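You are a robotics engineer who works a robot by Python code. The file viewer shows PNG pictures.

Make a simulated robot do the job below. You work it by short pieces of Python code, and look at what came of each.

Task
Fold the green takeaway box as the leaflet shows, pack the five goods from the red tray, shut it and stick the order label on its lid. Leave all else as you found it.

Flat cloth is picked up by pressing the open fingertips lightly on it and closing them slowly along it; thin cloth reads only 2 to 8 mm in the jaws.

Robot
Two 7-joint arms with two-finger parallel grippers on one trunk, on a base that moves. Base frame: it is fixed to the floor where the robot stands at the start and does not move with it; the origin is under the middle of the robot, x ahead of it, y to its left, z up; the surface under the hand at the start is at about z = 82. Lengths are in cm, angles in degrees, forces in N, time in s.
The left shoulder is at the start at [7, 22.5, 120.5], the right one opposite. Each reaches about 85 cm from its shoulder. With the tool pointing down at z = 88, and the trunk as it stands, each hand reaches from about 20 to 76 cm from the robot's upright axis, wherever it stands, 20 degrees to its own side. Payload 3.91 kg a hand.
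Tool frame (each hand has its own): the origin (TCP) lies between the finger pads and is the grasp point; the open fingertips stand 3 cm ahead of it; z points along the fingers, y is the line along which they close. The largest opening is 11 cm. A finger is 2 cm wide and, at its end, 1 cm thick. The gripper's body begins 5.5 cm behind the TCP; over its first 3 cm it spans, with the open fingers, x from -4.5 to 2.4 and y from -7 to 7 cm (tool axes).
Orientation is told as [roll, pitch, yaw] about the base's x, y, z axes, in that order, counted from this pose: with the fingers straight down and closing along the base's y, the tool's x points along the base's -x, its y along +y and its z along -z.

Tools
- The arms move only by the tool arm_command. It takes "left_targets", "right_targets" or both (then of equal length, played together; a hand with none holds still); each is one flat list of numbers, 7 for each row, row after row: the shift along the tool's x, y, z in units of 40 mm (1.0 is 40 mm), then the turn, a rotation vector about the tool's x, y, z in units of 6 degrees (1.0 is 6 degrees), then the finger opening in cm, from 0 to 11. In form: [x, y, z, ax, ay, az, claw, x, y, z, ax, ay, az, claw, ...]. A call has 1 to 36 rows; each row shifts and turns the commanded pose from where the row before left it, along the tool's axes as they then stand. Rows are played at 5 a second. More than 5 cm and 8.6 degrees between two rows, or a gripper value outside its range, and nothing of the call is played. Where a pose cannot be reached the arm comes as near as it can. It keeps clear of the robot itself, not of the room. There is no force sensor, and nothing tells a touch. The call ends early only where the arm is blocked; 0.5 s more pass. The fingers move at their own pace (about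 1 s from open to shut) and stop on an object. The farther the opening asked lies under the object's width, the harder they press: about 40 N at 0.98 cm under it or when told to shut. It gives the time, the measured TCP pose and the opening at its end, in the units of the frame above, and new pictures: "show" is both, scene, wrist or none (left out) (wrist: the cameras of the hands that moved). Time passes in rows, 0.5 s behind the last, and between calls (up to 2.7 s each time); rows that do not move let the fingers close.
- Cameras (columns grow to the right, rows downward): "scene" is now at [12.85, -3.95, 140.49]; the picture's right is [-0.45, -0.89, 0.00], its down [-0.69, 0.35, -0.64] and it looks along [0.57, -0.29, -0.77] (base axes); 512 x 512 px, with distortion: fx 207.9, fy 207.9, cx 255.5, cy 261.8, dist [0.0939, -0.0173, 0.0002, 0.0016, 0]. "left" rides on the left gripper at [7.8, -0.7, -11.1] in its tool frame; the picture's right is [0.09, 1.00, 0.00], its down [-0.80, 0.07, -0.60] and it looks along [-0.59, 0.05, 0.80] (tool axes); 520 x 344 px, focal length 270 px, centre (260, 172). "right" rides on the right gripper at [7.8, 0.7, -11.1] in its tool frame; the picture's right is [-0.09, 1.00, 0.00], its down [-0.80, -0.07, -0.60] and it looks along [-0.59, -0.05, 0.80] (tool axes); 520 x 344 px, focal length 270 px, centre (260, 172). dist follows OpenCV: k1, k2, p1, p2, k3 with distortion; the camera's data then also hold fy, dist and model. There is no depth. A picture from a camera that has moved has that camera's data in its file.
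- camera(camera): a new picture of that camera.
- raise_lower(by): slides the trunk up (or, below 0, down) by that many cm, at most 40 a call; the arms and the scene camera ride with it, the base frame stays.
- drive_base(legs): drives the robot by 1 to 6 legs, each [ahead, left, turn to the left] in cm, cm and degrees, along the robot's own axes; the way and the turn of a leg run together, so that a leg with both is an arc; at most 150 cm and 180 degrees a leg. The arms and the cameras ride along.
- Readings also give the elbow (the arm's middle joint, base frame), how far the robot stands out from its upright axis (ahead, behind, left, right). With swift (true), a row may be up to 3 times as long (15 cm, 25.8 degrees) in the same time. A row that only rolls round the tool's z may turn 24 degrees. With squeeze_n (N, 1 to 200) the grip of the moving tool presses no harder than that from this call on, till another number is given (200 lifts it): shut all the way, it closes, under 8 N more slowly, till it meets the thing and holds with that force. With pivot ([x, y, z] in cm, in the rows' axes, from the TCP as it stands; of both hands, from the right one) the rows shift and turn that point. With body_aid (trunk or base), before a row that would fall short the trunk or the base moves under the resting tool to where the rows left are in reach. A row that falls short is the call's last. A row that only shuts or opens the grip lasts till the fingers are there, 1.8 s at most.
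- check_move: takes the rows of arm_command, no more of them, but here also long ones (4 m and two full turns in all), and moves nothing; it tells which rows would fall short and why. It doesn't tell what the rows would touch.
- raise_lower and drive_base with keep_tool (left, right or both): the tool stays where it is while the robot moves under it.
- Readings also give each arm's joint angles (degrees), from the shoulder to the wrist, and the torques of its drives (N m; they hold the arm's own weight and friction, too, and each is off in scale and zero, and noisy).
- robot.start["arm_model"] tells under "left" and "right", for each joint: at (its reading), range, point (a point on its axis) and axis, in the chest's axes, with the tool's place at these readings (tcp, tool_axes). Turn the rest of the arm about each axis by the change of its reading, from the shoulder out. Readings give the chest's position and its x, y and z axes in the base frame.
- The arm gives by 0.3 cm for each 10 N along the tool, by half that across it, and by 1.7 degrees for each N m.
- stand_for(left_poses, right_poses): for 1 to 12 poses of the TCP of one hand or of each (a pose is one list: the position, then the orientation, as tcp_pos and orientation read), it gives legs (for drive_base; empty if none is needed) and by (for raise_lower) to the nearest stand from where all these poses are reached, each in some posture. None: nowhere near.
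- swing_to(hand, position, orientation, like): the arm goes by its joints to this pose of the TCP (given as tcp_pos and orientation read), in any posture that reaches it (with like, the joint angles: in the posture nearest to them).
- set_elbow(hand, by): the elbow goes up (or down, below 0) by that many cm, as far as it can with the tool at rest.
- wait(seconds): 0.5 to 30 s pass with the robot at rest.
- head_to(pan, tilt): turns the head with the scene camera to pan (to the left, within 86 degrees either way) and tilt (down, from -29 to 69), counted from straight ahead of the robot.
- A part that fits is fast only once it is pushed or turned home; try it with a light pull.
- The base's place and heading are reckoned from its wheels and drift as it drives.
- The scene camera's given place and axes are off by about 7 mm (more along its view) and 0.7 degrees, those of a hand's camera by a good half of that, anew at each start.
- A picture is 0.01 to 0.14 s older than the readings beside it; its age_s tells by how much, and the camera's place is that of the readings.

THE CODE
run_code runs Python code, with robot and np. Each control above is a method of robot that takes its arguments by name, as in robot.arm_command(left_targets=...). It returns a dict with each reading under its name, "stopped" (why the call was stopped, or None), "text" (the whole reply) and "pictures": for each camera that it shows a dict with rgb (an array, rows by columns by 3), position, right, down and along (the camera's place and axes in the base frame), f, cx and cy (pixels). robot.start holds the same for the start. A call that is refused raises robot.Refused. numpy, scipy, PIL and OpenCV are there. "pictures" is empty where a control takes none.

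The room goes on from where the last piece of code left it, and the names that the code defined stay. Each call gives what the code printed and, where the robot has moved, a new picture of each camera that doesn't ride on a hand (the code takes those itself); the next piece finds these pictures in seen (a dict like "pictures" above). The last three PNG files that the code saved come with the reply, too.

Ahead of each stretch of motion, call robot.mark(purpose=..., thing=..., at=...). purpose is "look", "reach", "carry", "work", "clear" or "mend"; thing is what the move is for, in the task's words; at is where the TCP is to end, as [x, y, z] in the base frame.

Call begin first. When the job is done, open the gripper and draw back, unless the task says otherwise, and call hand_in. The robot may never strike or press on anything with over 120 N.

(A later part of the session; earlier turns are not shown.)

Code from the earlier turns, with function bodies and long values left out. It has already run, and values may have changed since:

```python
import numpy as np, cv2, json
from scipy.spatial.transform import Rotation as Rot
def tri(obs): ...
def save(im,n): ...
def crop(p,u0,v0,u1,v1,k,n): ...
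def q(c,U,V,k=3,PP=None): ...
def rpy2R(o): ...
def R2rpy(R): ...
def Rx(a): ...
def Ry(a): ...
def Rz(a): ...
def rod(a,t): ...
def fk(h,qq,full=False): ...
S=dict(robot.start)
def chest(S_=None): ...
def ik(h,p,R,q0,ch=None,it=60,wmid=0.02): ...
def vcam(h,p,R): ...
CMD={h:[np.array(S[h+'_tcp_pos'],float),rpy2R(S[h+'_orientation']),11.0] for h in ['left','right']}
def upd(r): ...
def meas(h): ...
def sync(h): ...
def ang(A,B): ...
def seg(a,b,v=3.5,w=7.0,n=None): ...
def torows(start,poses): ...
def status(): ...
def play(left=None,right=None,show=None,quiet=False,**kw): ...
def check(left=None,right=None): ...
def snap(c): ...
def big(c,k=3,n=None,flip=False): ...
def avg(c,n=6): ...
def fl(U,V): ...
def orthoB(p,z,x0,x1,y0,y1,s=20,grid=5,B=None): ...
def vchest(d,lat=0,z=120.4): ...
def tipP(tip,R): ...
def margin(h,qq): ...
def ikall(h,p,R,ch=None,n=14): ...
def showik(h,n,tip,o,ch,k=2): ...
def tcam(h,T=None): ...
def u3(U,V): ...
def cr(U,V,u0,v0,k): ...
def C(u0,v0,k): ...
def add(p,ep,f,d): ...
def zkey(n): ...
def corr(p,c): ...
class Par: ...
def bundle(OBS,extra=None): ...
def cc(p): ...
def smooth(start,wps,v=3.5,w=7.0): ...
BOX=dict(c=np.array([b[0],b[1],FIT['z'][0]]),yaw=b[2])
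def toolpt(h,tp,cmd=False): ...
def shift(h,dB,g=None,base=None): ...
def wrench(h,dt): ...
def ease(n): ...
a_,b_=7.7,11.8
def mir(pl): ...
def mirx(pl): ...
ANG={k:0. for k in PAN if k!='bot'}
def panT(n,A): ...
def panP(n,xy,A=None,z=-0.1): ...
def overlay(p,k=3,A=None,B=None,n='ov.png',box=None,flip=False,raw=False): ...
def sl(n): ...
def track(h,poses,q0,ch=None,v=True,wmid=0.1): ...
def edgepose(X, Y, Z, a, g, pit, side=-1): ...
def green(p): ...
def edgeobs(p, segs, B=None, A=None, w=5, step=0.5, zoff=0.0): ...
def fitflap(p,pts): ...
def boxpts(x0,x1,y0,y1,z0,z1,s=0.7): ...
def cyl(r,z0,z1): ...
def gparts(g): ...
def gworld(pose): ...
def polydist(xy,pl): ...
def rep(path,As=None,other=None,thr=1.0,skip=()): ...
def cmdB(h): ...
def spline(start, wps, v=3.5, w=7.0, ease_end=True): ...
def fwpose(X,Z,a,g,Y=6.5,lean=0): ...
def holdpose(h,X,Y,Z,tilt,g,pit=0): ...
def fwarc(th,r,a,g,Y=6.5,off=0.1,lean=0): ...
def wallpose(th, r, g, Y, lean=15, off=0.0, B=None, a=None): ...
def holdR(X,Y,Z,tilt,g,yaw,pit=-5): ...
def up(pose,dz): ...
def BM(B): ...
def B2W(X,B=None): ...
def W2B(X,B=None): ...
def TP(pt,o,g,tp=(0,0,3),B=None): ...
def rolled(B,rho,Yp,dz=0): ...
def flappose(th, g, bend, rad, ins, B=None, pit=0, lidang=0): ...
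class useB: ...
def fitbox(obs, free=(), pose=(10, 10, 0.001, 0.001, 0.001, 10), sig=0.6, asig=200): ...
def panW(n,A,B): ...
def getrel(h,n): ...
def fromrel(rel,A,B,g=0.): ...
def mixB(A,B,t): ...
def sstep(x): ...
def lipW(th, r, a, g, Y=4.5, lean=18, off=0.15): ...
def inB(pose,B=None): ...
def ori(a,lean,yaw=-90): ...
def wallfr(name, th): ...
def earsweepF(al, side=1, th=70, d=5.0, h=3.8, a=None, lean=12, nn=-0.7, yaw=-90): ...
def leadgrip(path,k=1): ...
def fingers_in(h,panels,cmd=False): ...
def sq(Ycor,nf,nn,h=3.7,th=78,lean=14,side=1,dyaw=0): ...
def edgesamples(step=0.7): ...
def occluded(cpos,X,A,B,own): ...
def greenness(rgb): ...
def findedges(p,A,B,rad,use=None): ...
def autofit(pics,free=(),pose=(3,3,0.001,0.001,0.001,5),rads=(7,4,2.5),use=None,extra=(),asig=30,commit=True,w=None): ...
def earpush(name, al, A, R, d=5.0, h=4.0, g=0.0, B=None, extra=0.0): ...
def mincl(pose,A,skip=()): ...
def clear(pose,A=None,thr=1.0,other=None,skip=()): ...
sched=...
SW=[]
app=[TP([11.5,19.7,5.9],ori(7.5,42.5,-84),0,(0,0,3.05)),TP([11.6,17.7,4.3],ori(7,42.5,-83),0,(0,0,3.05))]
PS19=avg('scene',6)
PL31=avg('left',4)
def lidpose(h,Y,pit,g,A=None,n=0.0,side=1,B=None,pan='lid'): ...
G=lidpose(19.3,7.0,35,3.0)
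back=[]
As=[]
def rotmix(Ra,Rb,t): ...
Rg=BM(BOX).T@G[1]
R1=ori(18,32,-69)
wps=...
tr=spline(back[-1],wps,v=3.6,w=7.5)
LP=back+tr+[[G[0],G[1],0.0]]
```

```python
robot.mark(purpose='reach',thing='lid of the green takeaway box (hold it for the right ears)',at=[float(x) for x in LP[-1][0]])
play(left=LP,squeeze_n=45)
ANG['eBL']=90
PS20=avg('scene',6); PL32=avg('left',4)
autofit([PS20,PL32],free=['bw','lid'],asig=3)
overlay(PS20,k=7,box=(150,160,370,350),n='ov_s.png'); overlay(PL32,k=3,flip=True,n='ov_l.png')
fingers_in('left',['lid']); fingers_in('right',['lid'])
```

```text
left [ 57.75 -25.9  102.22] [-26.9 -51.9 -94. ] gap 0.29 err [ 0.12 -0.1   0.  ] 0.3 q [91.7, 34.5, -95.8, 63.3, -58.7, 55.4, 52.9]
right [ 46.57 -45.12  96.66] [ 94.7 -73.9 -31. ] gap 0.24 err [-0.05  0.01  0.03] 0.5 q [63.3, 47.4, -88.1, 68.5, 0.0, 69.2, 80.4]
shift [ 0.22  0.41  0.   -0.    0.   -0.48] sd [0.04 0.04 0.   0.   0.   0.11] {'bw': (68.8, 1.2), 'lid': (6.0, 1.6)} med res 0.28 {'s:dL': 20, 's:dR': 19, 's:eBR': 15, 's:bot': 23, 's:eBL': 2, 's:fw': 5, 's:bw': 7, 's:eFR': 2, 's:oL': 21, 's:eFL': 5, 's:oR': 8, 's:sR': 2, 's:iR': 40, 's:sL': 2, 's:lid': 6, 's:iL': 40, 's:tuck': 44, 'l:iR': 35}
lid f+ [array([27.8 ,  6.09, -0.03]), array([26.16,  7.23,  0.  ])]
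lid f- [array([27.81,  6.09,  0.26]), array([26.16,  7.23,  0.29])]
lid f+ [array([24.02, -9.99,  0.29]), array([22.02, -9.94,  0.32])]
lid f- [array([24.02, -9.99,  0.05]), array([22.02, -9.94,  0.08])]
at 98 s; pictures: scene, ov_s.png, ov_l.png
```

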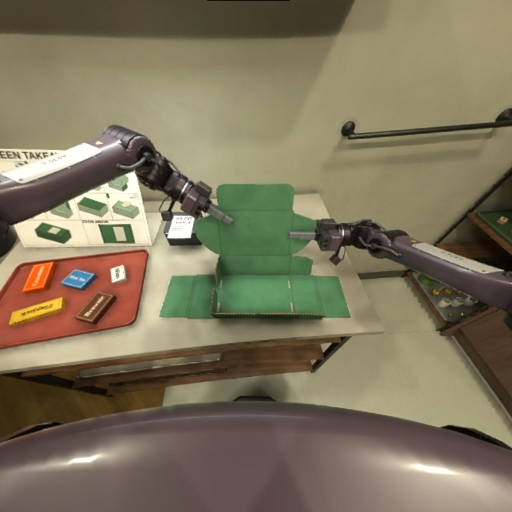

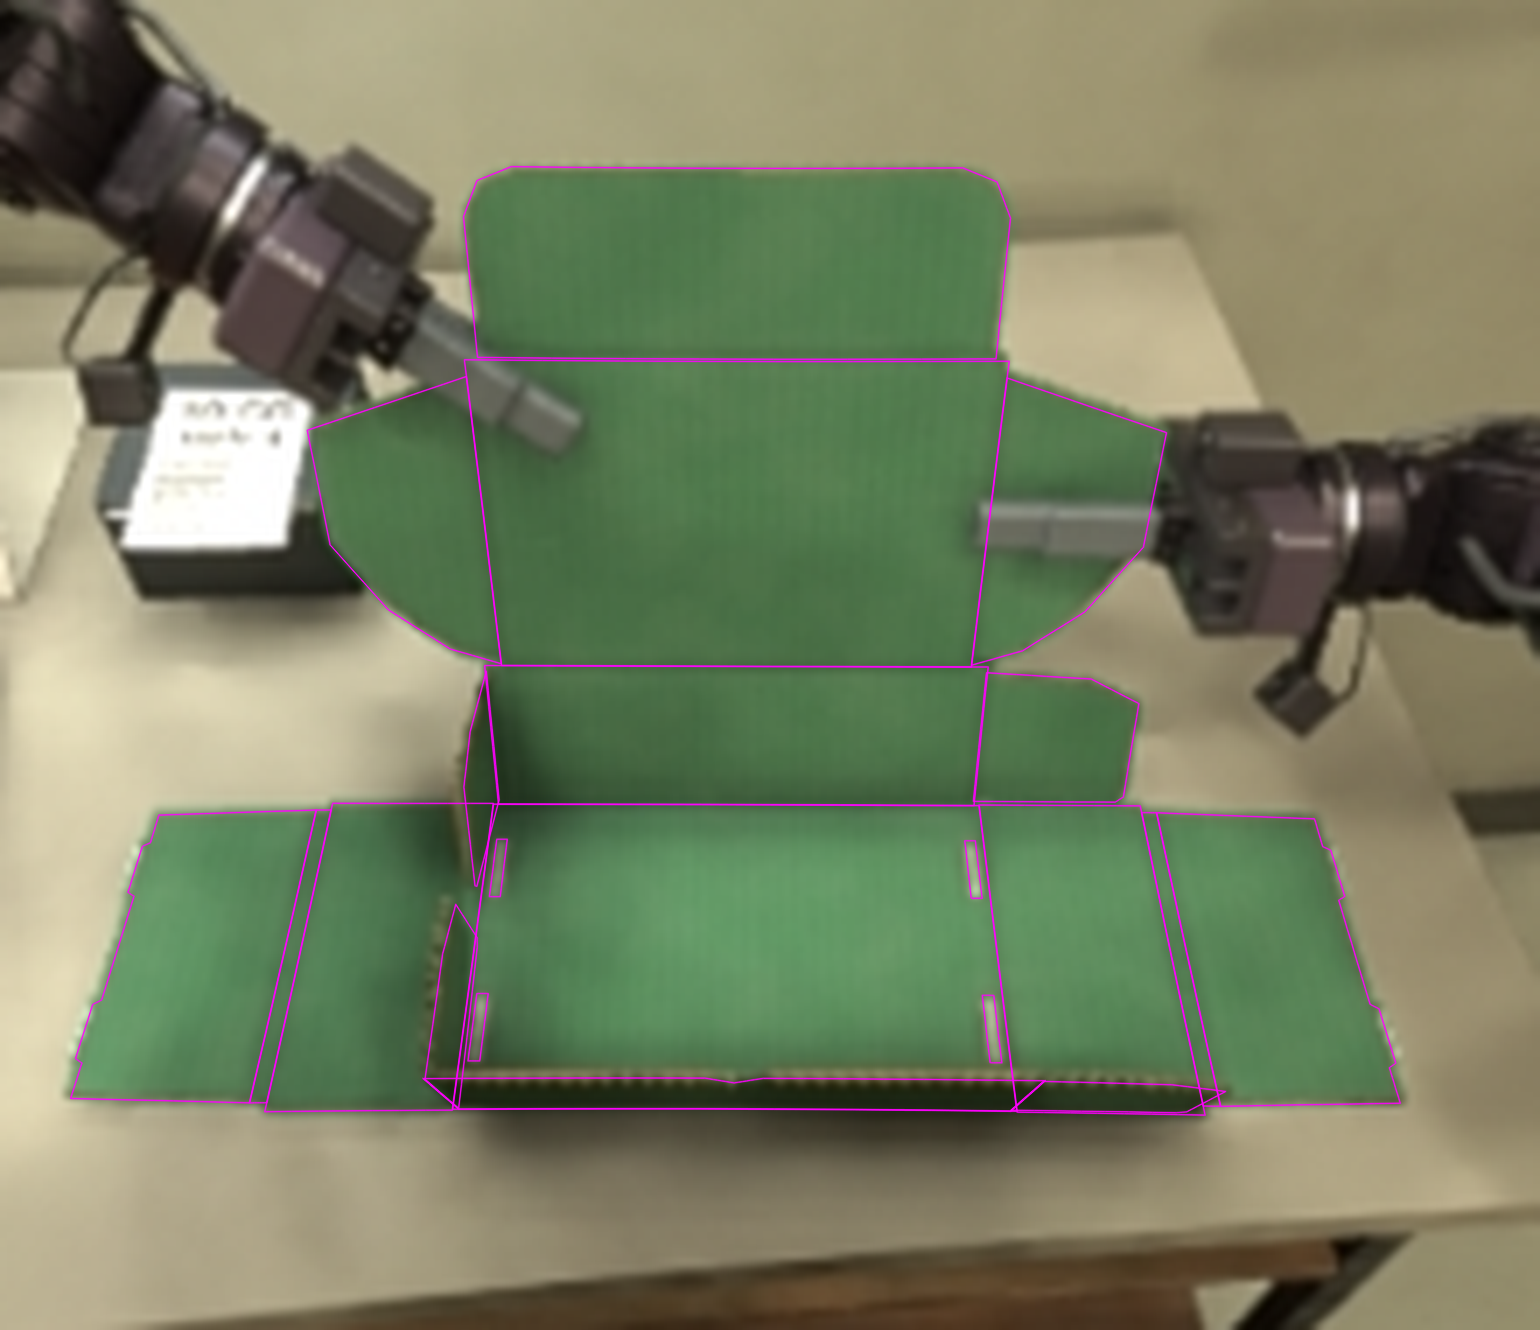

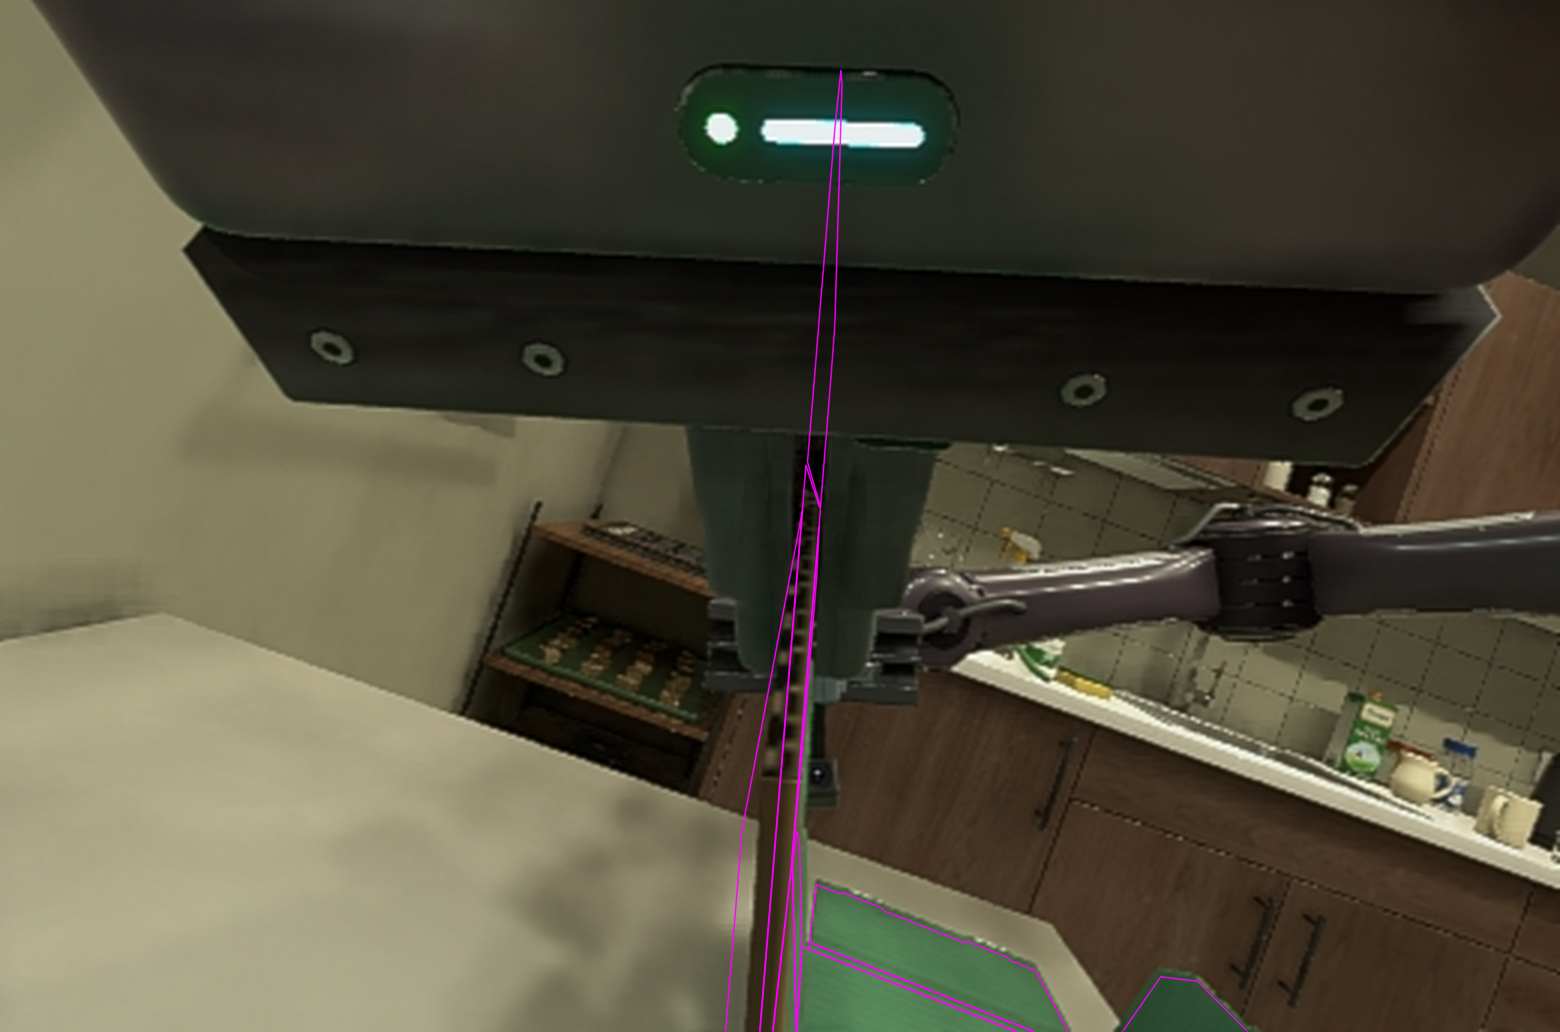

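```python
ANG.update(bw=69.8,lid=4.6,eBL=87,eFL=90,fw=76.5)
fingers_in('left',['lid']); fingers_in('right',['lid'])
def oriR(a,lean,yaw): return ori(a,-lean,-yaw)
schedR=[(8,5.5,4.5,2,42,-83),(26,5.3,4.4,5,38,-79),(45,5.2,4.3,9,35,-76),(64,5.1,4.2,13,32,-72),(83,5,4.2,17,29,-68),(102,5,4.2,20,26,-64),(121,5,4.2,23,23,-60),(139,5,4.2,25,20,-57),(154,5,4.2,26,18,-55),(166,5,4.2,26,17,-54),(174,5,4.2,26,17,-54)]
SW=[];As=[]
for al,d,h,a,lean,yaw in schedR:
    A=dict(eBR=al); p=earpush('eBR',al,A,oriR(a,lean,yaw),d=d,h=h); SW.append(p); As.append(A)
b=CMD['right']; Rb=BM(BOX).T@b[1]; Re=oriR(-2,45,-85)
o0=[b[0],b[1],3.0]
t0=W2B(b[0]+b[1]@[0,0,3.05]); print(t0)
wps=[TP(t0+[-0.1,-4.5,-0.3],rotmix(Rb,Re,0.05),3,(0,0,3.05)),TP([11.6,-18.8,12.0],rotmix(Rb,Re,0.35),2.0,(0,0,3.05)),TP([11.9,-20.3,7.5],rotmix(Rb,Re,0.8),0,(0,0,3.05)),TP([11.8,-19.3,5.2],rotmix(Rb,Re,0.95),0,(0,0,3.05)),TP([11.5,-17.6,4.1],Re,0,(0,0,3.05))]
tr=spline(o0,wps,v=3.6,w=7.5,ease_end=False)
RP=[o0]+tr+SW
for p in RP: print(W2B(p[0]+p[1]@[0,0,3.05]),round(p[2],1))
rep(RP,[{}]*(1+len(tr))+As,CMD['left'],thr=1.3)
track('right',RP,S['right_joint angles']);check(right=RP)
```

```text
lid f+ [array([27.79,  6.09, -0.08]), array([26.15,  7.23, -0.05])]
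lid f- [array([27.79,  6.09,  0.21]), array([26.15,  7.23,  0.24])]
lid f+ [array([24.01, -9.99,  0.22]), array([22.01, -9.94,  0.23])]
lid f- [array([24.  , -9.99, -0.02]), array([22.  , -9.94, -0.01])]
[12.34 -9.95 14.43]
[12.34 -9.95 14.43] 3.0
[ 12.28 -13.46  14.23] 3.0
[ 12.04 -16.21  13.6 ] 2.8
[ 11.65 -18.4   12.44] 2.2
[ 11.63 -19.24  11.19] 1.5
[ 11.76 -19.81   9.79] 0.7
[ 11.88 -20.2    8.17] 0.1
[ 11.86 -19.86   6.07] 0.0
[ 11.5 -17.6   4.1] 0.0
[ 10.03 -17.17   3.84] 0.0
[  8.23 -16.88   4.39] 0.0
[  6.68 -16.18   4.86] 0.0
[  5.43 -15.     5.21] 0.0
[  4.64 -13.4    5.5 ] 0.0
[  4.34 -11.55   5.61] 0.0
[ 4.71 -9.66  5.47] 0.0
[ 5.4  -8.35  5.22] 0.0
[ 6.26 -7.44  4.91] 0.0
[ 7.1  -6.89  4.59] 0.0
[ 7.74 -6.63  4.36] 0.0
  0 body/dR 0.9
  2 f-/dR 1.2
  3 f-/dR 1.0
  8 f+/eBR 0.8
  9 f+/eBR 0.1, f-/eBR 0.9
  10 f+/eBR 0.0, f-/eBR 0.8
  11 f+/eBR 0.0, f-/eBR 0.7
  12 f+/eBR 0.0, f-/eBR 0.6
  13 f+/eBR 0.0, f-/eBR 0.4
  14 f+/eBR 0.0, f-/eBR 0.2
  15 f+/eBR 0.0, f-/eBR 0.0
  16 f+/eBR 0.2, f-/eBR 0.0
  17 f+/eBR 0.4, f-/eBR 0.0
  18 f-/bw 1.2, f+/eBR 0.5, f-/eBR 0.0
  19 f+/bw 1.2, f-/bw 0.6, f+/eBR 0.6, f-/eBR 0.0
0 [ 62  46 -85  66  -8  70  74] 0.0 0.0 m 45
1 [ 64  49 -87  64 -10  74  72] 0.0 0.0 m 41
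2 [ 70  51 -93  64 -13  75  69] 0.0 0.0 m 40
3 [  77   52 -102   64  -17   74   64] 0.0 0.0 m 41
4 [  83   52 -109   65  -22   71   59] 0.0 0.0 m 38
5 [  87   50 -113   65  -28   67   53] 0.0 0.0 m 34
6 [  89   48 -115   65  -35   62   48] 0.0 0.0 m 32
7 [  90   47 -115   66  -41   55   43] 0.0 0.0 m 32
8 [  87   45 -111   68  -44   47   42] 0.0 0.0 m 36
9 [  85   50 -105   77  -46   36   43] 0.0 0.0 m 38
10 [  84   55 -101   87  -49   27   47] 0.0 0.0 m 35
11 [ 82  59 -97  96 -49  18  51] 0.0 0.0 m 35
12 [ 80  61 -94 103 -49   9  56] 0.0 0.0 m 35
13 [ 78  61 -92 109 -48   0  62] 0.0 0.0 m 35
14 [ 77  59 -90 112 -49  -8  69] 0.0 0.0 m 32
15 [ 76  55 -89 114 -51 -15  75] 0.0 0.0 m 30
16 [ 75  51 -88 113 -53 -21  80] 0.0 0.0 m 31
17 [ 74  47 -87 111 -54 -24  83] 0.0 0.0 m 30
18 [ 74  45 -87 108 -56 -25  84] 0.0 0.0 m 28
19 [ 73  44 -86 106 -55 -25  83] 0.0 0.0 m 29
every row is in reach
at 98 s; pictures: scene
```

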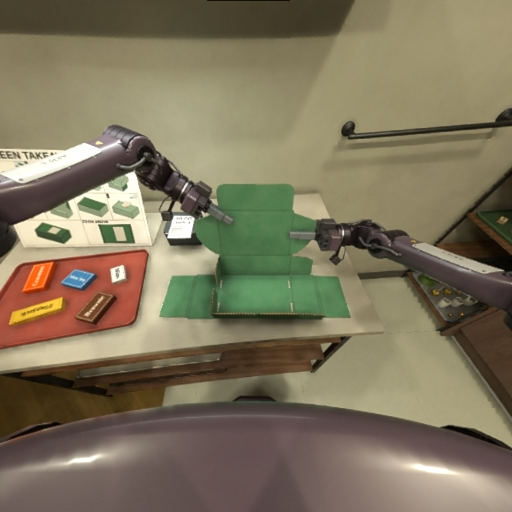

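```python
RA=[o0]+spline(o0,wps[:3]+[TP([11.9,-20.0,6.2],rotmix(Rb,Re,0.92),0,(0,0,3.05))],v=3.6,w=7.8)
print(len(RA)); rep(RA,None,CMD['left'],thr=1.0)
robot.mark(purpose='reach',thing='right back ear of the green takeaway box',at=[float(x) for x in RA[-1][0]])
play(right=RA,squeeze_n=40)
PS21=avg('scene',6); PR25=avg('right',4)
autofit([PS21,PR25],free=['bw','lid'],asig=3)
overlay(PS21,k=7,box=(150,160,370,350),n='ov_s.png'); overlay(PR25,k=3,flip=True,n='ov_r.png')
fingers_in('left',['lid'])
```

```text
9
  0 body/dR 0.9
  3 f-/dR 0.9
left [ 57.76 -25.95 102.24] [-26.9 -51.9 -93.9] gap 0.24 err [ 0.13 -0.15  0.02] 0.2 q [91.7, 34.6, -95.7, 63.4, -58.7, 55.3, 53.0]
right [ 42.31 -53.18  90.27] [  9.8 -47.9  53. ] gap 0.0 err [ 0.09  0.14 -0.19] 0.1 q [99.7, 45.7, -133.3, 71.7, -18.8, 56.8, 60.0]
shift [ 0.01 -0.06  0.   -0.    0.    0.03] sd [0.04 0.04 0.   0.   0.   0.11] {'bw': (68.9, 1.1), 'lid': (5.5, 1.4)} med res 0.29 {'s:dL': 19, 's:dR': 28, 's:eBR': 16, 's:bot': 27, 's:eBL': 6, 's:fw': 4, 's:bw': 7, 's:eFR': 5, 's:oL': 21, 's:eFL': 4, 's:oR': 14, 's:sR': 1, 's:iR': 41, 's:sL': 2, 's:lid': 3, 's:iL': 40, 's:tuck': 44, 'r:bot': 3, 'r:eBL': 6, 'r:fw': 8, 'r:eFR': 3, 'r:oR': 5, 'r:eFL': 3, 'r:sR': 1, 'r:iL': 1}
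lid f+ [array([27.83,  6.1 ,  0.02]), array([26.18,  7.25,  0.05])]
lid f- [array([27.83,  6.1 ,  0.26]), array([26.19,  7.25,  0.29])]
at 101 s; pictures: scene, ov_s.png, ov_r.png
```

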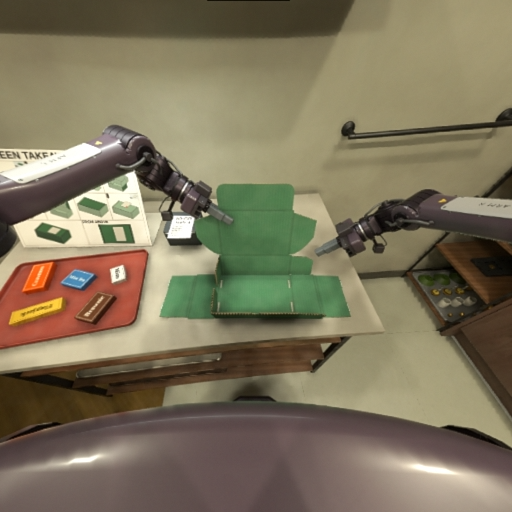

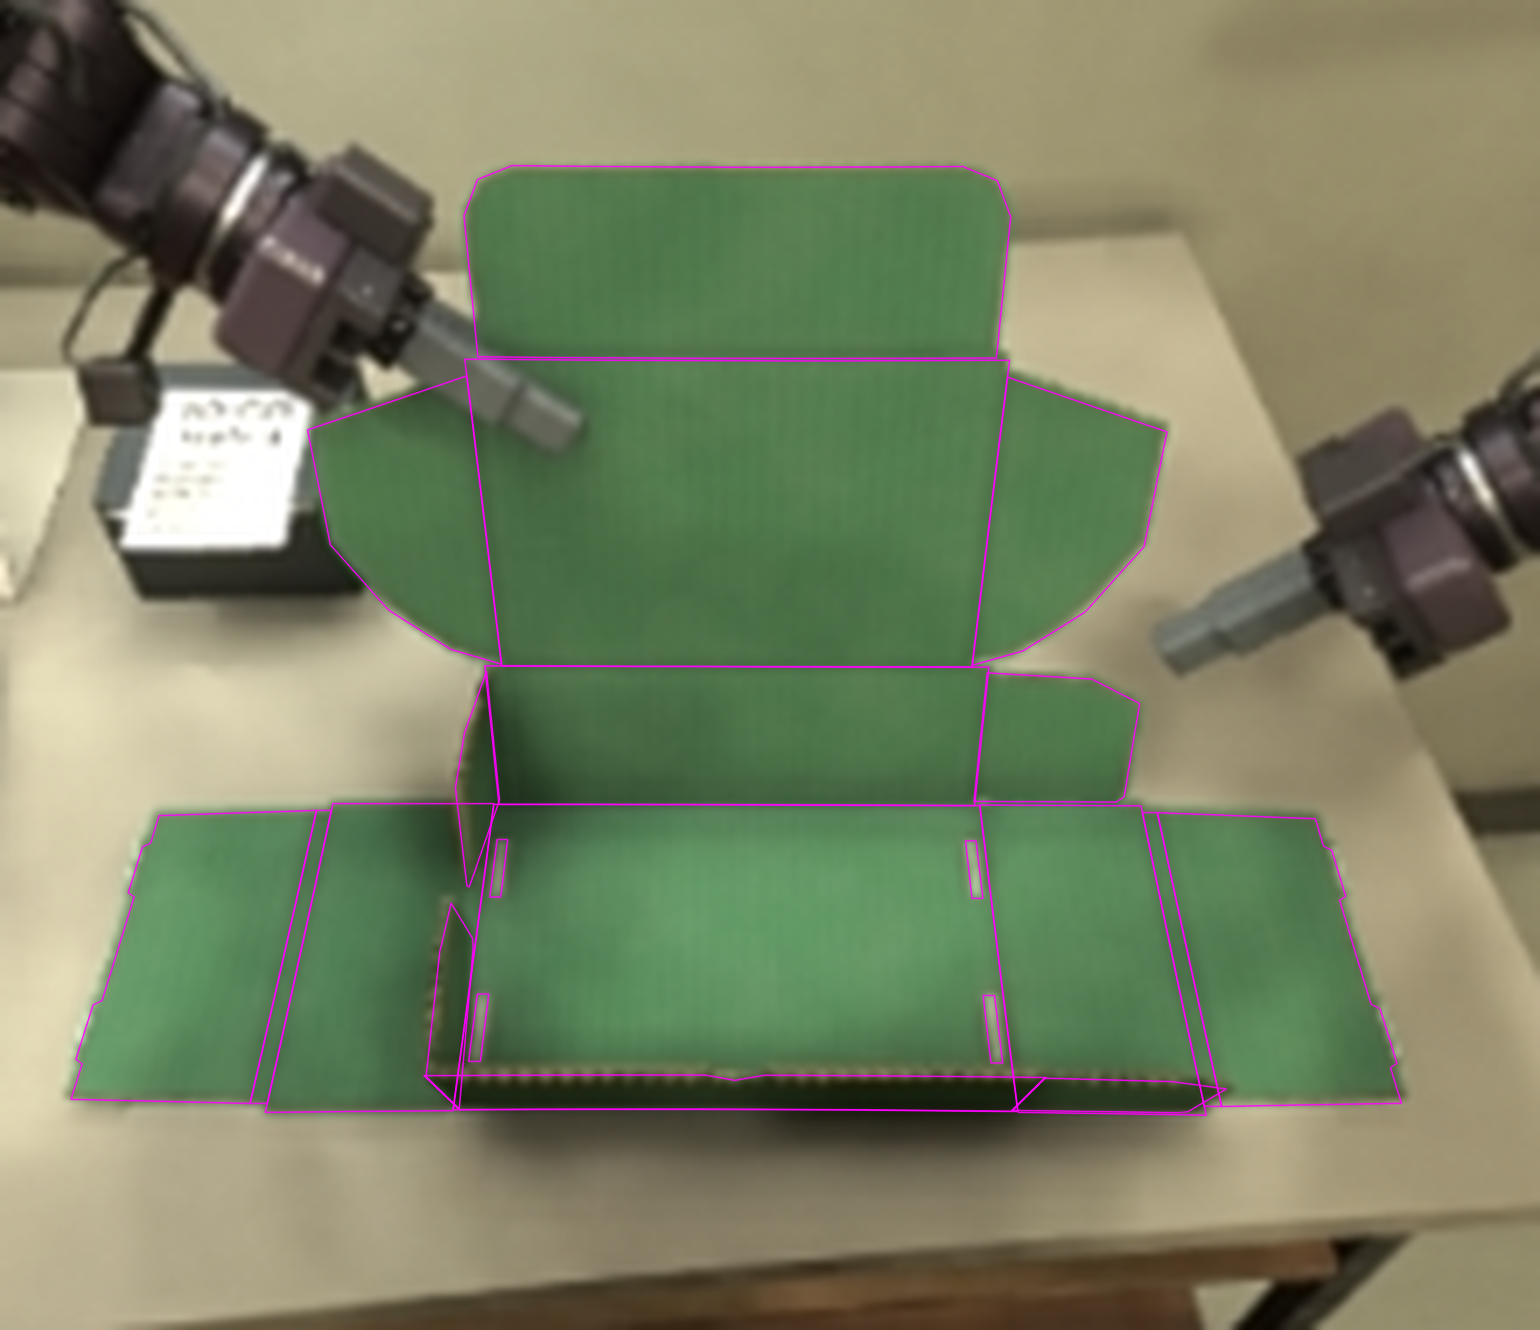

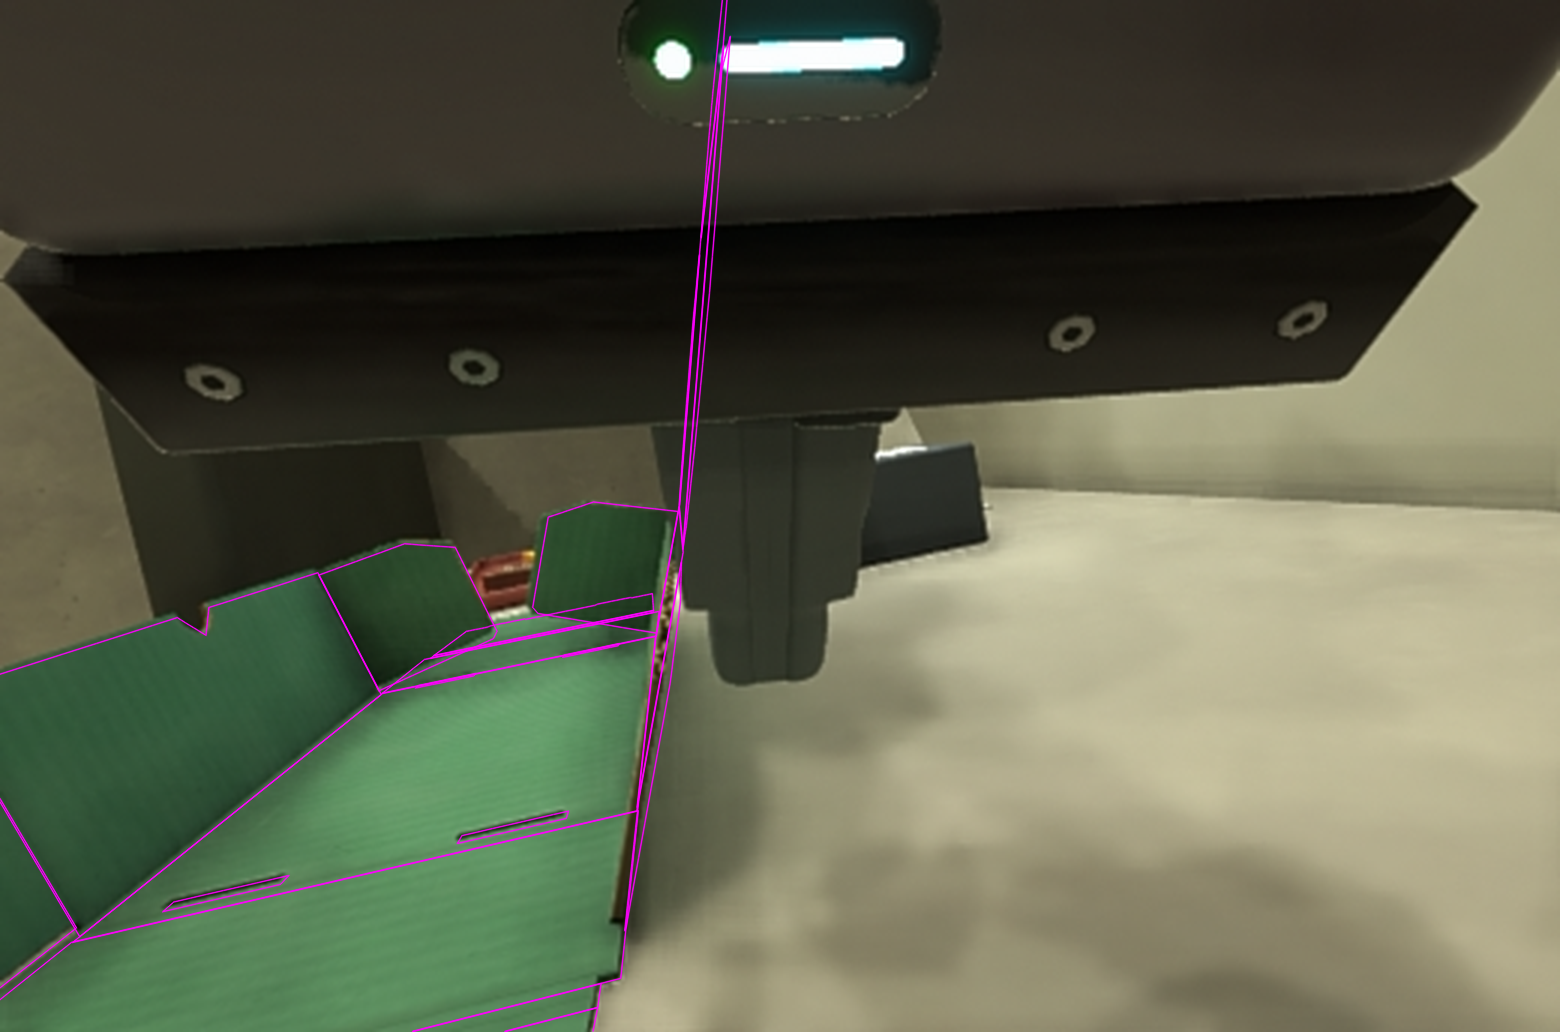

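```python
ANG.update(bw=70.2,lid=4.1)
RP=[TP([11.5,-17.9,4.4],Re,0,(0,0,3.05))]+SW
robot.mark(purpose='work',thing='right back ear of the green takeaway box (fold in)',at=[float(x) for x in RP[-1][0]])
play(right=RP)
ANG['eBR']=172
PS22=avg('scene',6); PR26=avg('right',4)
autofit([PS22,PR26],free=['bw','lid'],asig=2)
overlay(PS22,k=7,box=(150,160,370,350),n='ov_s.png'); overlay(PR26,k=3,flip=True,n='ov_r.png')
fingers_in('right',['bw']); fingers_in('left',['lid'])
```

```text
left [ 57.72 -25.8  102.31] [-26.3 -51.9 -94.1] gap 0.24 err [ 0.09 -0.    0.09] 0.3 q [93.1, 35.1, -97.5, 64.4, -56.3, 55.9, 55.1]
right [ 43.75 -37.66  89.13] [-13.4 -28.1  35.2] gap 0.0 err [-0.01 -0.03 -0.1 ] 0.3 q [98.3, 39.8, -116.0, 109.7, -41.7, -17.5, 95.9]
shift [ 0.27  0.19  0.   -0.   -0.    0.35] sd [0.04 0.03 0.   0.   0.   0.11] {'bw': (70.2, 0.9), 'lid': (5.0, 1.2)} med res 0.25 {'s:dL': 18, 's:dR': 12, 's:bot': 24, 's:eBL': 7, 's:fw': 3, 's:bw': 6, 's:eFR': 2, 's:oL': 21, 's:eFL': 3, 's:oR': 21, 's:sR': 1, 's:iR': 33, 's:sL': 2, 's:lid': 3, 's:iL': 40, 's:tuck': 45, 'r:dR': 7, 'r:eBR': 10, 'r:bw': 12, 'r:oR': 1}
bw f+ [array([12.3 , -6.07,  1.48]), array([11.13, -7.62,  1.97])]
bw f- [array([12.3 , -6.07,  1.48]), array([11.13, -7.62,  1.97])]
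lid f+ [array([27.79,  5.95,  0.  ]), array([26.15,  7.1 ,  0.04])]
lid f- [array([27.79,  5.95,  0.24]), array([26.15,  7.1 ,  0.28])]
at 104 s; pictures: scene, ov_s.png, ov_r.png
```

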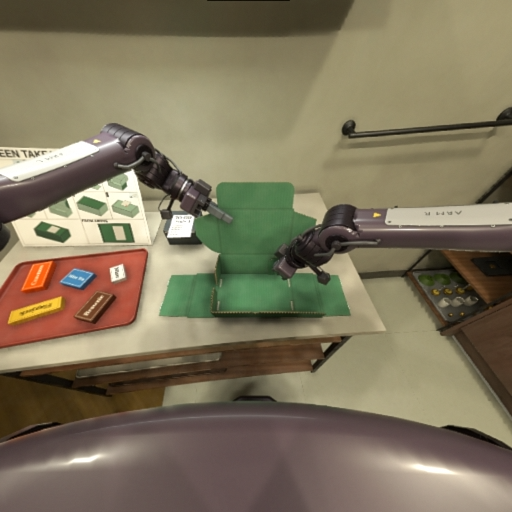

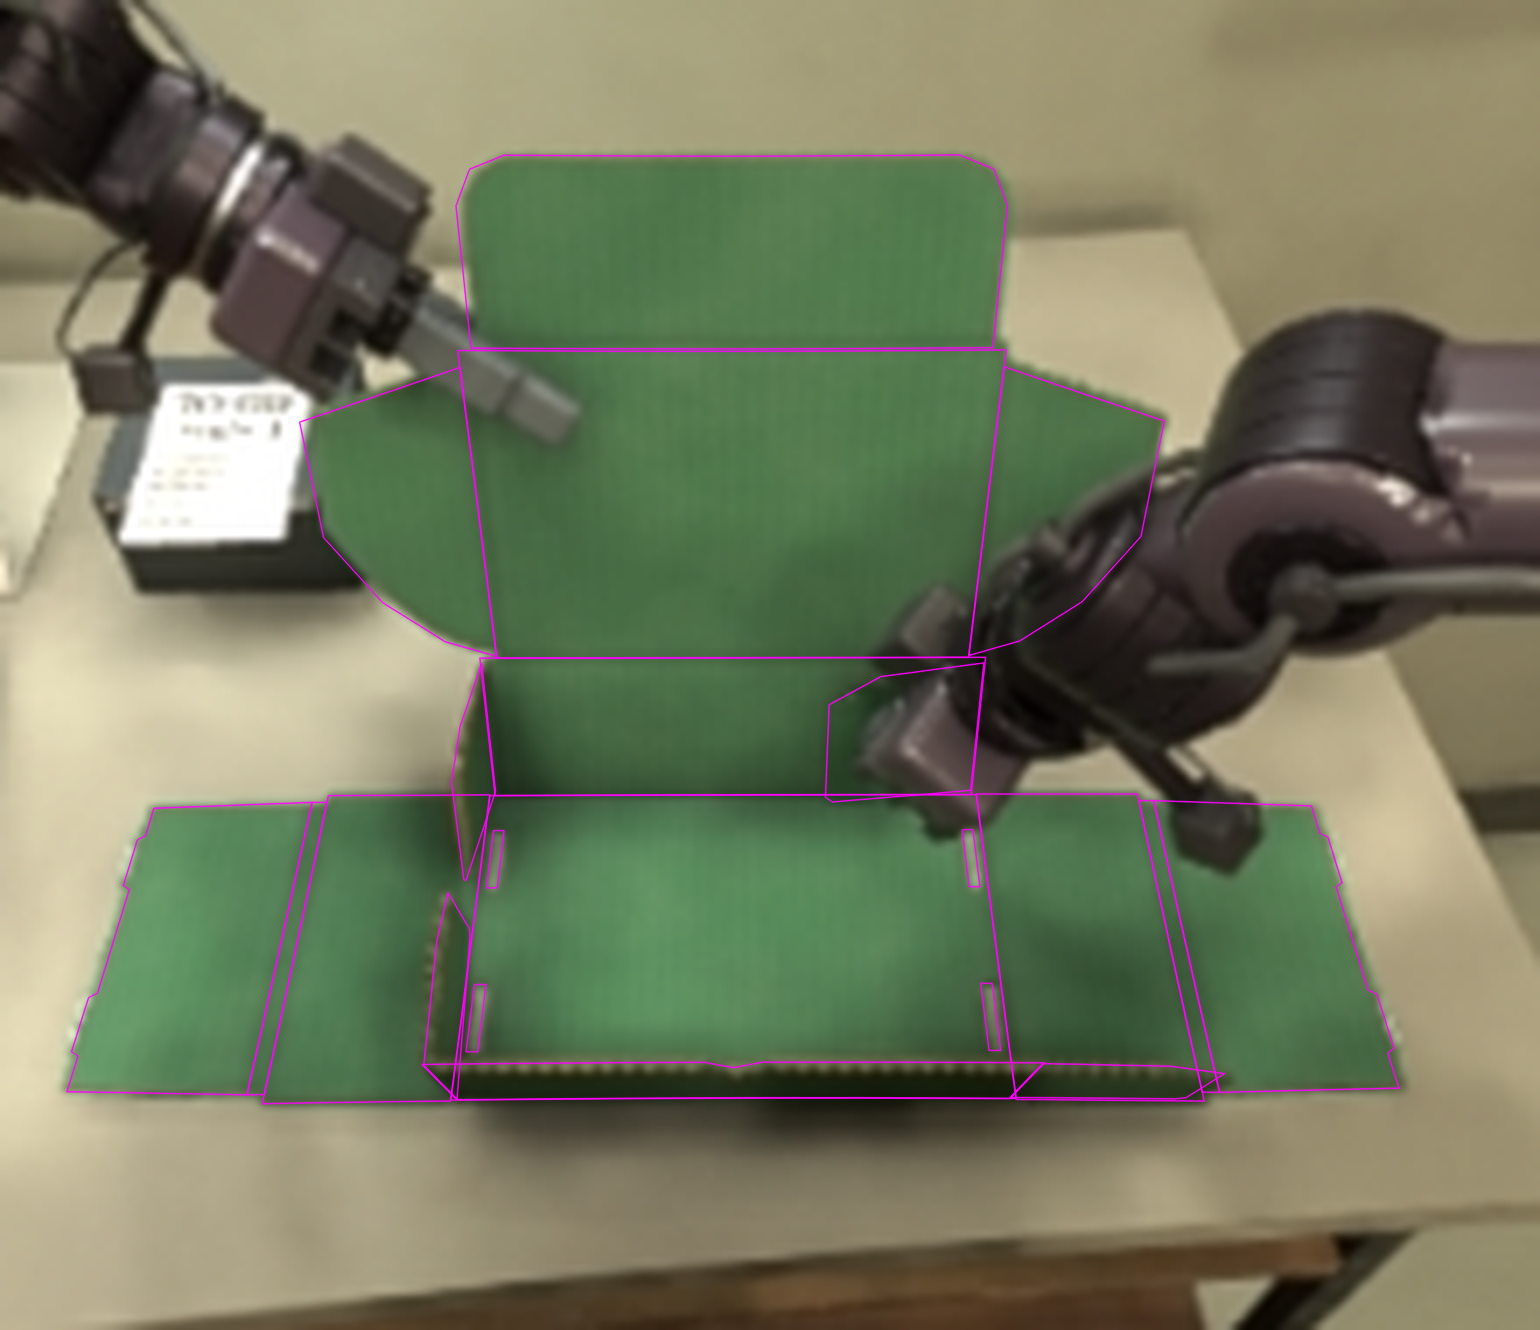

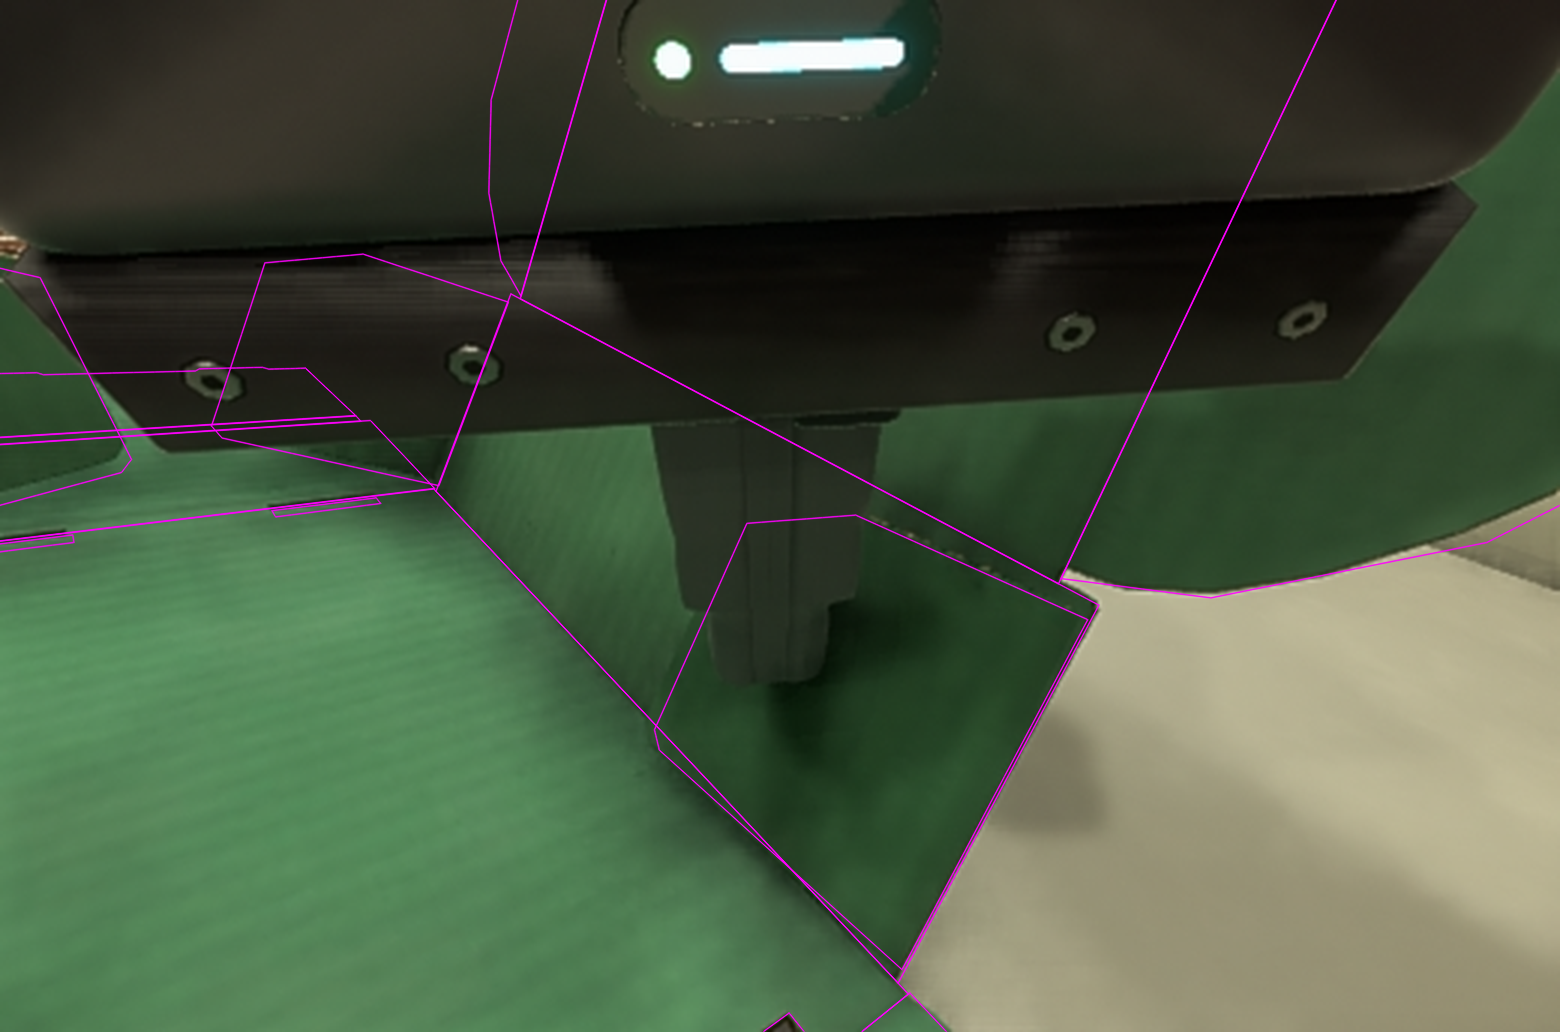

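```python
def sqR(Ycor,nf,g,h=3.7,th=76.5,a=11,lean=14):
    o,u,n=wallfr('fw',th); R=oriR(a,lean,-90)
    # far finger (tool -y side) pad centre at nf
    return TP(o+h*u+nf*n+np.array([0,-(Ycor+0.97),0]),R,g,(0,-g/2,3.05))
back=[];As=[]
for al,d,h,a,lean,yaw in [(160,5,4.2,25,18,-56),(140,5,4.2,22,19,-61),(118,5,4.3,19,20,-67),(97,5,4.5,16,20,-73)]:
    back.append(earpush('eBR',al,{},oriR(a,lean,yaw),d=d,h=h)); As.append({'eBR':al})
st=sqR(17.0,-2.3,6.5,h=5.2,a=8)
wps=[TP([2.8,-15.5,7.5],oriR(13,19,-79),1,(0,0,3.05)),TP([-4,-18.8,9.2],oriR(9,17,-87),5.0,(0,0,3.05)),TP([-11.5,-19.6,8.3],oriR(7,15,-90),6.5,(0,0,3.05)),st]
tr=spline(back[-1],wps,v=3.8,w=7.5)
RA=back+tr
for p in RA: print(W2B(p[0]+p[1]@[0,0,3.05]),round(p[2],1))
rep(RA,As+[{'eBR':87}]*len(tr),CMD['left'],thr=1.2)
tab=[(16.5,-1.6,6.5,4.1,8,-5),(16.3,-0.3,6.5,3.8,9,8),(15.9,1.2,6.5,3.7,10,26),(15.0,2.5,6.5,3.7,11,45),(13.7,3.6,6.5,3.7,12,65),(12.1,4.3,6.5,3.7,13,85),(10.5,4.6,6.5,3.7,13,103),(9.2,4.2,5.8,3.7,13,120),(8.2,3.5,4.6,3.7,13,135),(7.6,2.6,3.2,3.7,13,148),(7.3,1.6,1.8,3.7,13,161),(7.2,1.0,0.95,3.7,13,170)]
SW=[sqR(y,nf,g,h,a=a) for y,nf,g,h,a,al in tab]
rep(SW,[{'eFR':t[-1],'eBR':87} for t in tab],thr=1.2)
track('right',RA+SW,S['right_joint angles']);check(right=RA+SW)
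```

```text
[ 6.61 -7.15  4.75] 0.0
[ 5.35 -8.33  5.21] 0.0
[  4.57 -10.01   5.59] 0.0
[  4.42 -12.04   5.86] 0.0
[  3.61 -14.29   6.92] 0.5
[  1.62 -16.52   8.05] 1.8
[ -1.64 -18.15   8.97] 3.9
[ -5.09 -18.98   9.17] 5.3
[ -8.84 -19.43   8.84] 6.2
[-11.83 -19.59   8.16] 6.5
[-13.76 -18.66   5.6 ] 6.5
[-14.37 -17.97   3.97] 6.5
  0 f+/eBR 0.4, f-/eBR 0.0
  1 f+/eBR 0.3, f-/eBR 0.0
  2 f+/eBR 0.1, f-/eBR 0.0
  3 f+/eBR 0.0, f-/eBR 0.2
  4 f+/eBR 1.1
  10 f-/eFR 0.5
  11 f-/eFR 1.2
  0 f-/eFR -0.1
  1 f-/eFR -0.1
  2 f-/eFR -0.1
  3 f-/eFR -0.0
  4 f-/eFR -0.0
  5 f-/eFR 0.0
  6 f-/eFR -0.0
  7 f-/eFR 0.0
  8 f+/fw 1.0, f+/eFR 1.1, f-/eFR 0.0
  9 f+/fw 0.5, f+/eFR 0.9, f-/eFR 0.0
  10 f+/fw 0.1, f+/eFR 0.5, f-/eFR 0.0
  11 f+/fw -0.1, f-/fw 0.9, f+/eFR 0.1, f-/eFR 0.1
0 [ 81  46 -94 109 -52 -21  85] 0.0 0.0 m 32
1 [ 81  48 -93 110 -55 -17  80] 0.0 0.0 m 29
2 [ 81  51 -92 111 -56 -12  73] 0.0 0.0 m 28
3 [ 83  53 -92 109 -59  -7  66] 0.0 0.0 m 25
4 [ 84  57 -91 110 -61  -4  62] 0.0 0.0 m 23
5 [ 87  61 -91 114 -65  -1  59] 0.0 0.0 m 19
6 [ 89  66 -92 120 -68   1  57] 0.0 0.0 m 16
7 [ 90  70 -92 126 -70   1  56] 0.0 0.0 m 14
8 [ 89  75 -92 133 -71   0  57] 0.0 0.0 m 11
9 [ 88  78 -92 138 -71  -2  58] 0.0 0.0 m 6
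10 [ 83  78 -94 141 -68  -9  59] 0.0 0.0 m 3
11 [ 79  76 -95 141 -66 -13  58] 0.0 0.0 m 3
12 [ 77  74 -94 138 -65 -15  58] 0.0 0.0 m 6
13 [ 77  72 -93 136 -65 -15  57] 0.0 0.0 m 8
14 [ 76  70 -92 134 -65 -15  57] 0.0 0.0 m 10
15 [ 77  68 -91 133 -65 -16  58] 0.0 0.0 m 11
16 [ 77  64 -91 131 -66 -17  60] 0.0 0.0 m 13
17 [ 78  60 -91 130 -66 -19  62] 0.0 0.0 m 14
18 [ 79  57 -92 129 -67 -19  65] 0.0 0.0 m 15
19 [ 79  54 -93 129 -67 -20  68] 0.0 0.0 m 15
20 [ 80  51 -94 128 -67 -20  70] 0.0 0.0 m 16
21 [ 81  50 -95 128 -67 -21  71] 0.0 0.0 m 16
22 [ 82  49 -96 129 -66 -21  72] 0.0 0.0 m 15
23 [ 82  49 -97 129 -66 -21  72] 0.0 0.0 m 15
every row is in reach
at 104 s; pictures: scene
```

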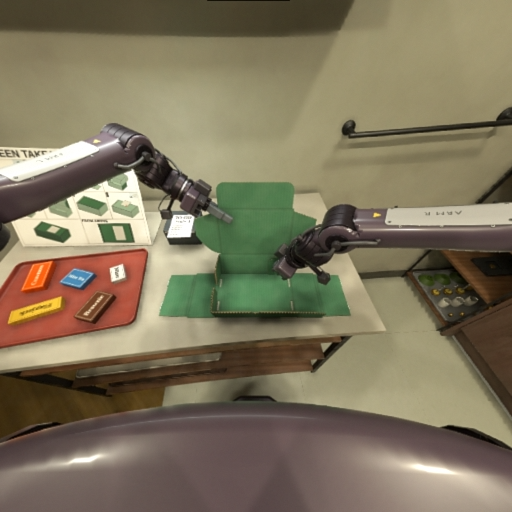

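```python
st=sqR(16.9,-2.3,3.6,h=5.2,a=8)
wps=[TP([2.8,-15.5,7.5],oriR(13,19,-79),0.5,(0,0,3.05)),TP([-4,-18.5,9.3],oriR(9,17,-87),2.5,(0,0,3.05)),TP([-11.8,-19.0,9.0],oriR(7,15,-90),3.6,(0,0,3.05)),st]
tr=spline(back[-1],wps,v=3.8,w=7.5)
RA=back+tr
rep(tr,[{'eBR':87}]*len(tr),CMD['left'],thr=1.2)
print([int(q[0][3]) for q in track('right',RA,S['right_joint angles'],v=False)])
robot.mark(purpose='reach',thing='right front ear of the green takeaway box',at=[float(x) for x in RA[-1][0]])
play(right=RA)
ANG['eBR']=87
PS23=avg('scene',6); PR27=avg('right',4)
autofit([PS23,PR27],free=['bw','lid'],asig=2)
overlay(PS23,k=7,box=(150,160,370,350),n='ov_s.png'); overlay(PR27,k=3,flip=True,n='ov_r.png')
```

```text
0 f+/eBR 1.2
  6 f-/eFR 1.0
  7 f-/eFR 1.2
[108, 110, 110, 109, 110, 113, 119, 126, 133, 138, 139, 138]
left [ 57.6  -25.92 102.3 ] [-26.8 -52.  -93.9] gap 0.24 err [-0.03 -0.12  0.08] 0.2 q [92.8, 34.7, -97.8, 63.9, -56.1, 56.4, 54.9]
right [ 21.4  -39.05  89.25] [ -8.2 -13.8  66. ] gap 3.59 err [-0.08 -0.04 -0.1 ] 0.3 q [104.7, 71.8, -121.5, 139.3, -58.6, -11.0, 60.7]
shift [-0.21 -0.11  0.    0.   -0.   -0.34] sd [0.03 0.03 0.   0.   0.   0.1 ] {'bw': (70.9, 0.9), 'lid': (3.1, 1.3)} med res 0.3 {'s:dL': 18, 's:dR': 28, 's:eBR': 8, 's:bot': 28, 's:eBL': 8, 's:fw': 4, 's:bw': 12, 's:eFR': 1, 's:oL': 23, 's:eFL': 4, 's:oR': 16, 's:sR': 1, 's:iR': 17, 's:sL': 2, 's:lid': 4, 's:iL': 38, 's:tuck': 45, 'r:eBR': 10, 'r:bot': 14, 'r:bw': 8, 'r:iR': 4, 'r:oR': 16, 'r:sR': 1}
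at 107 s; pictures: scene, ov_s.png, ov_r.png
```

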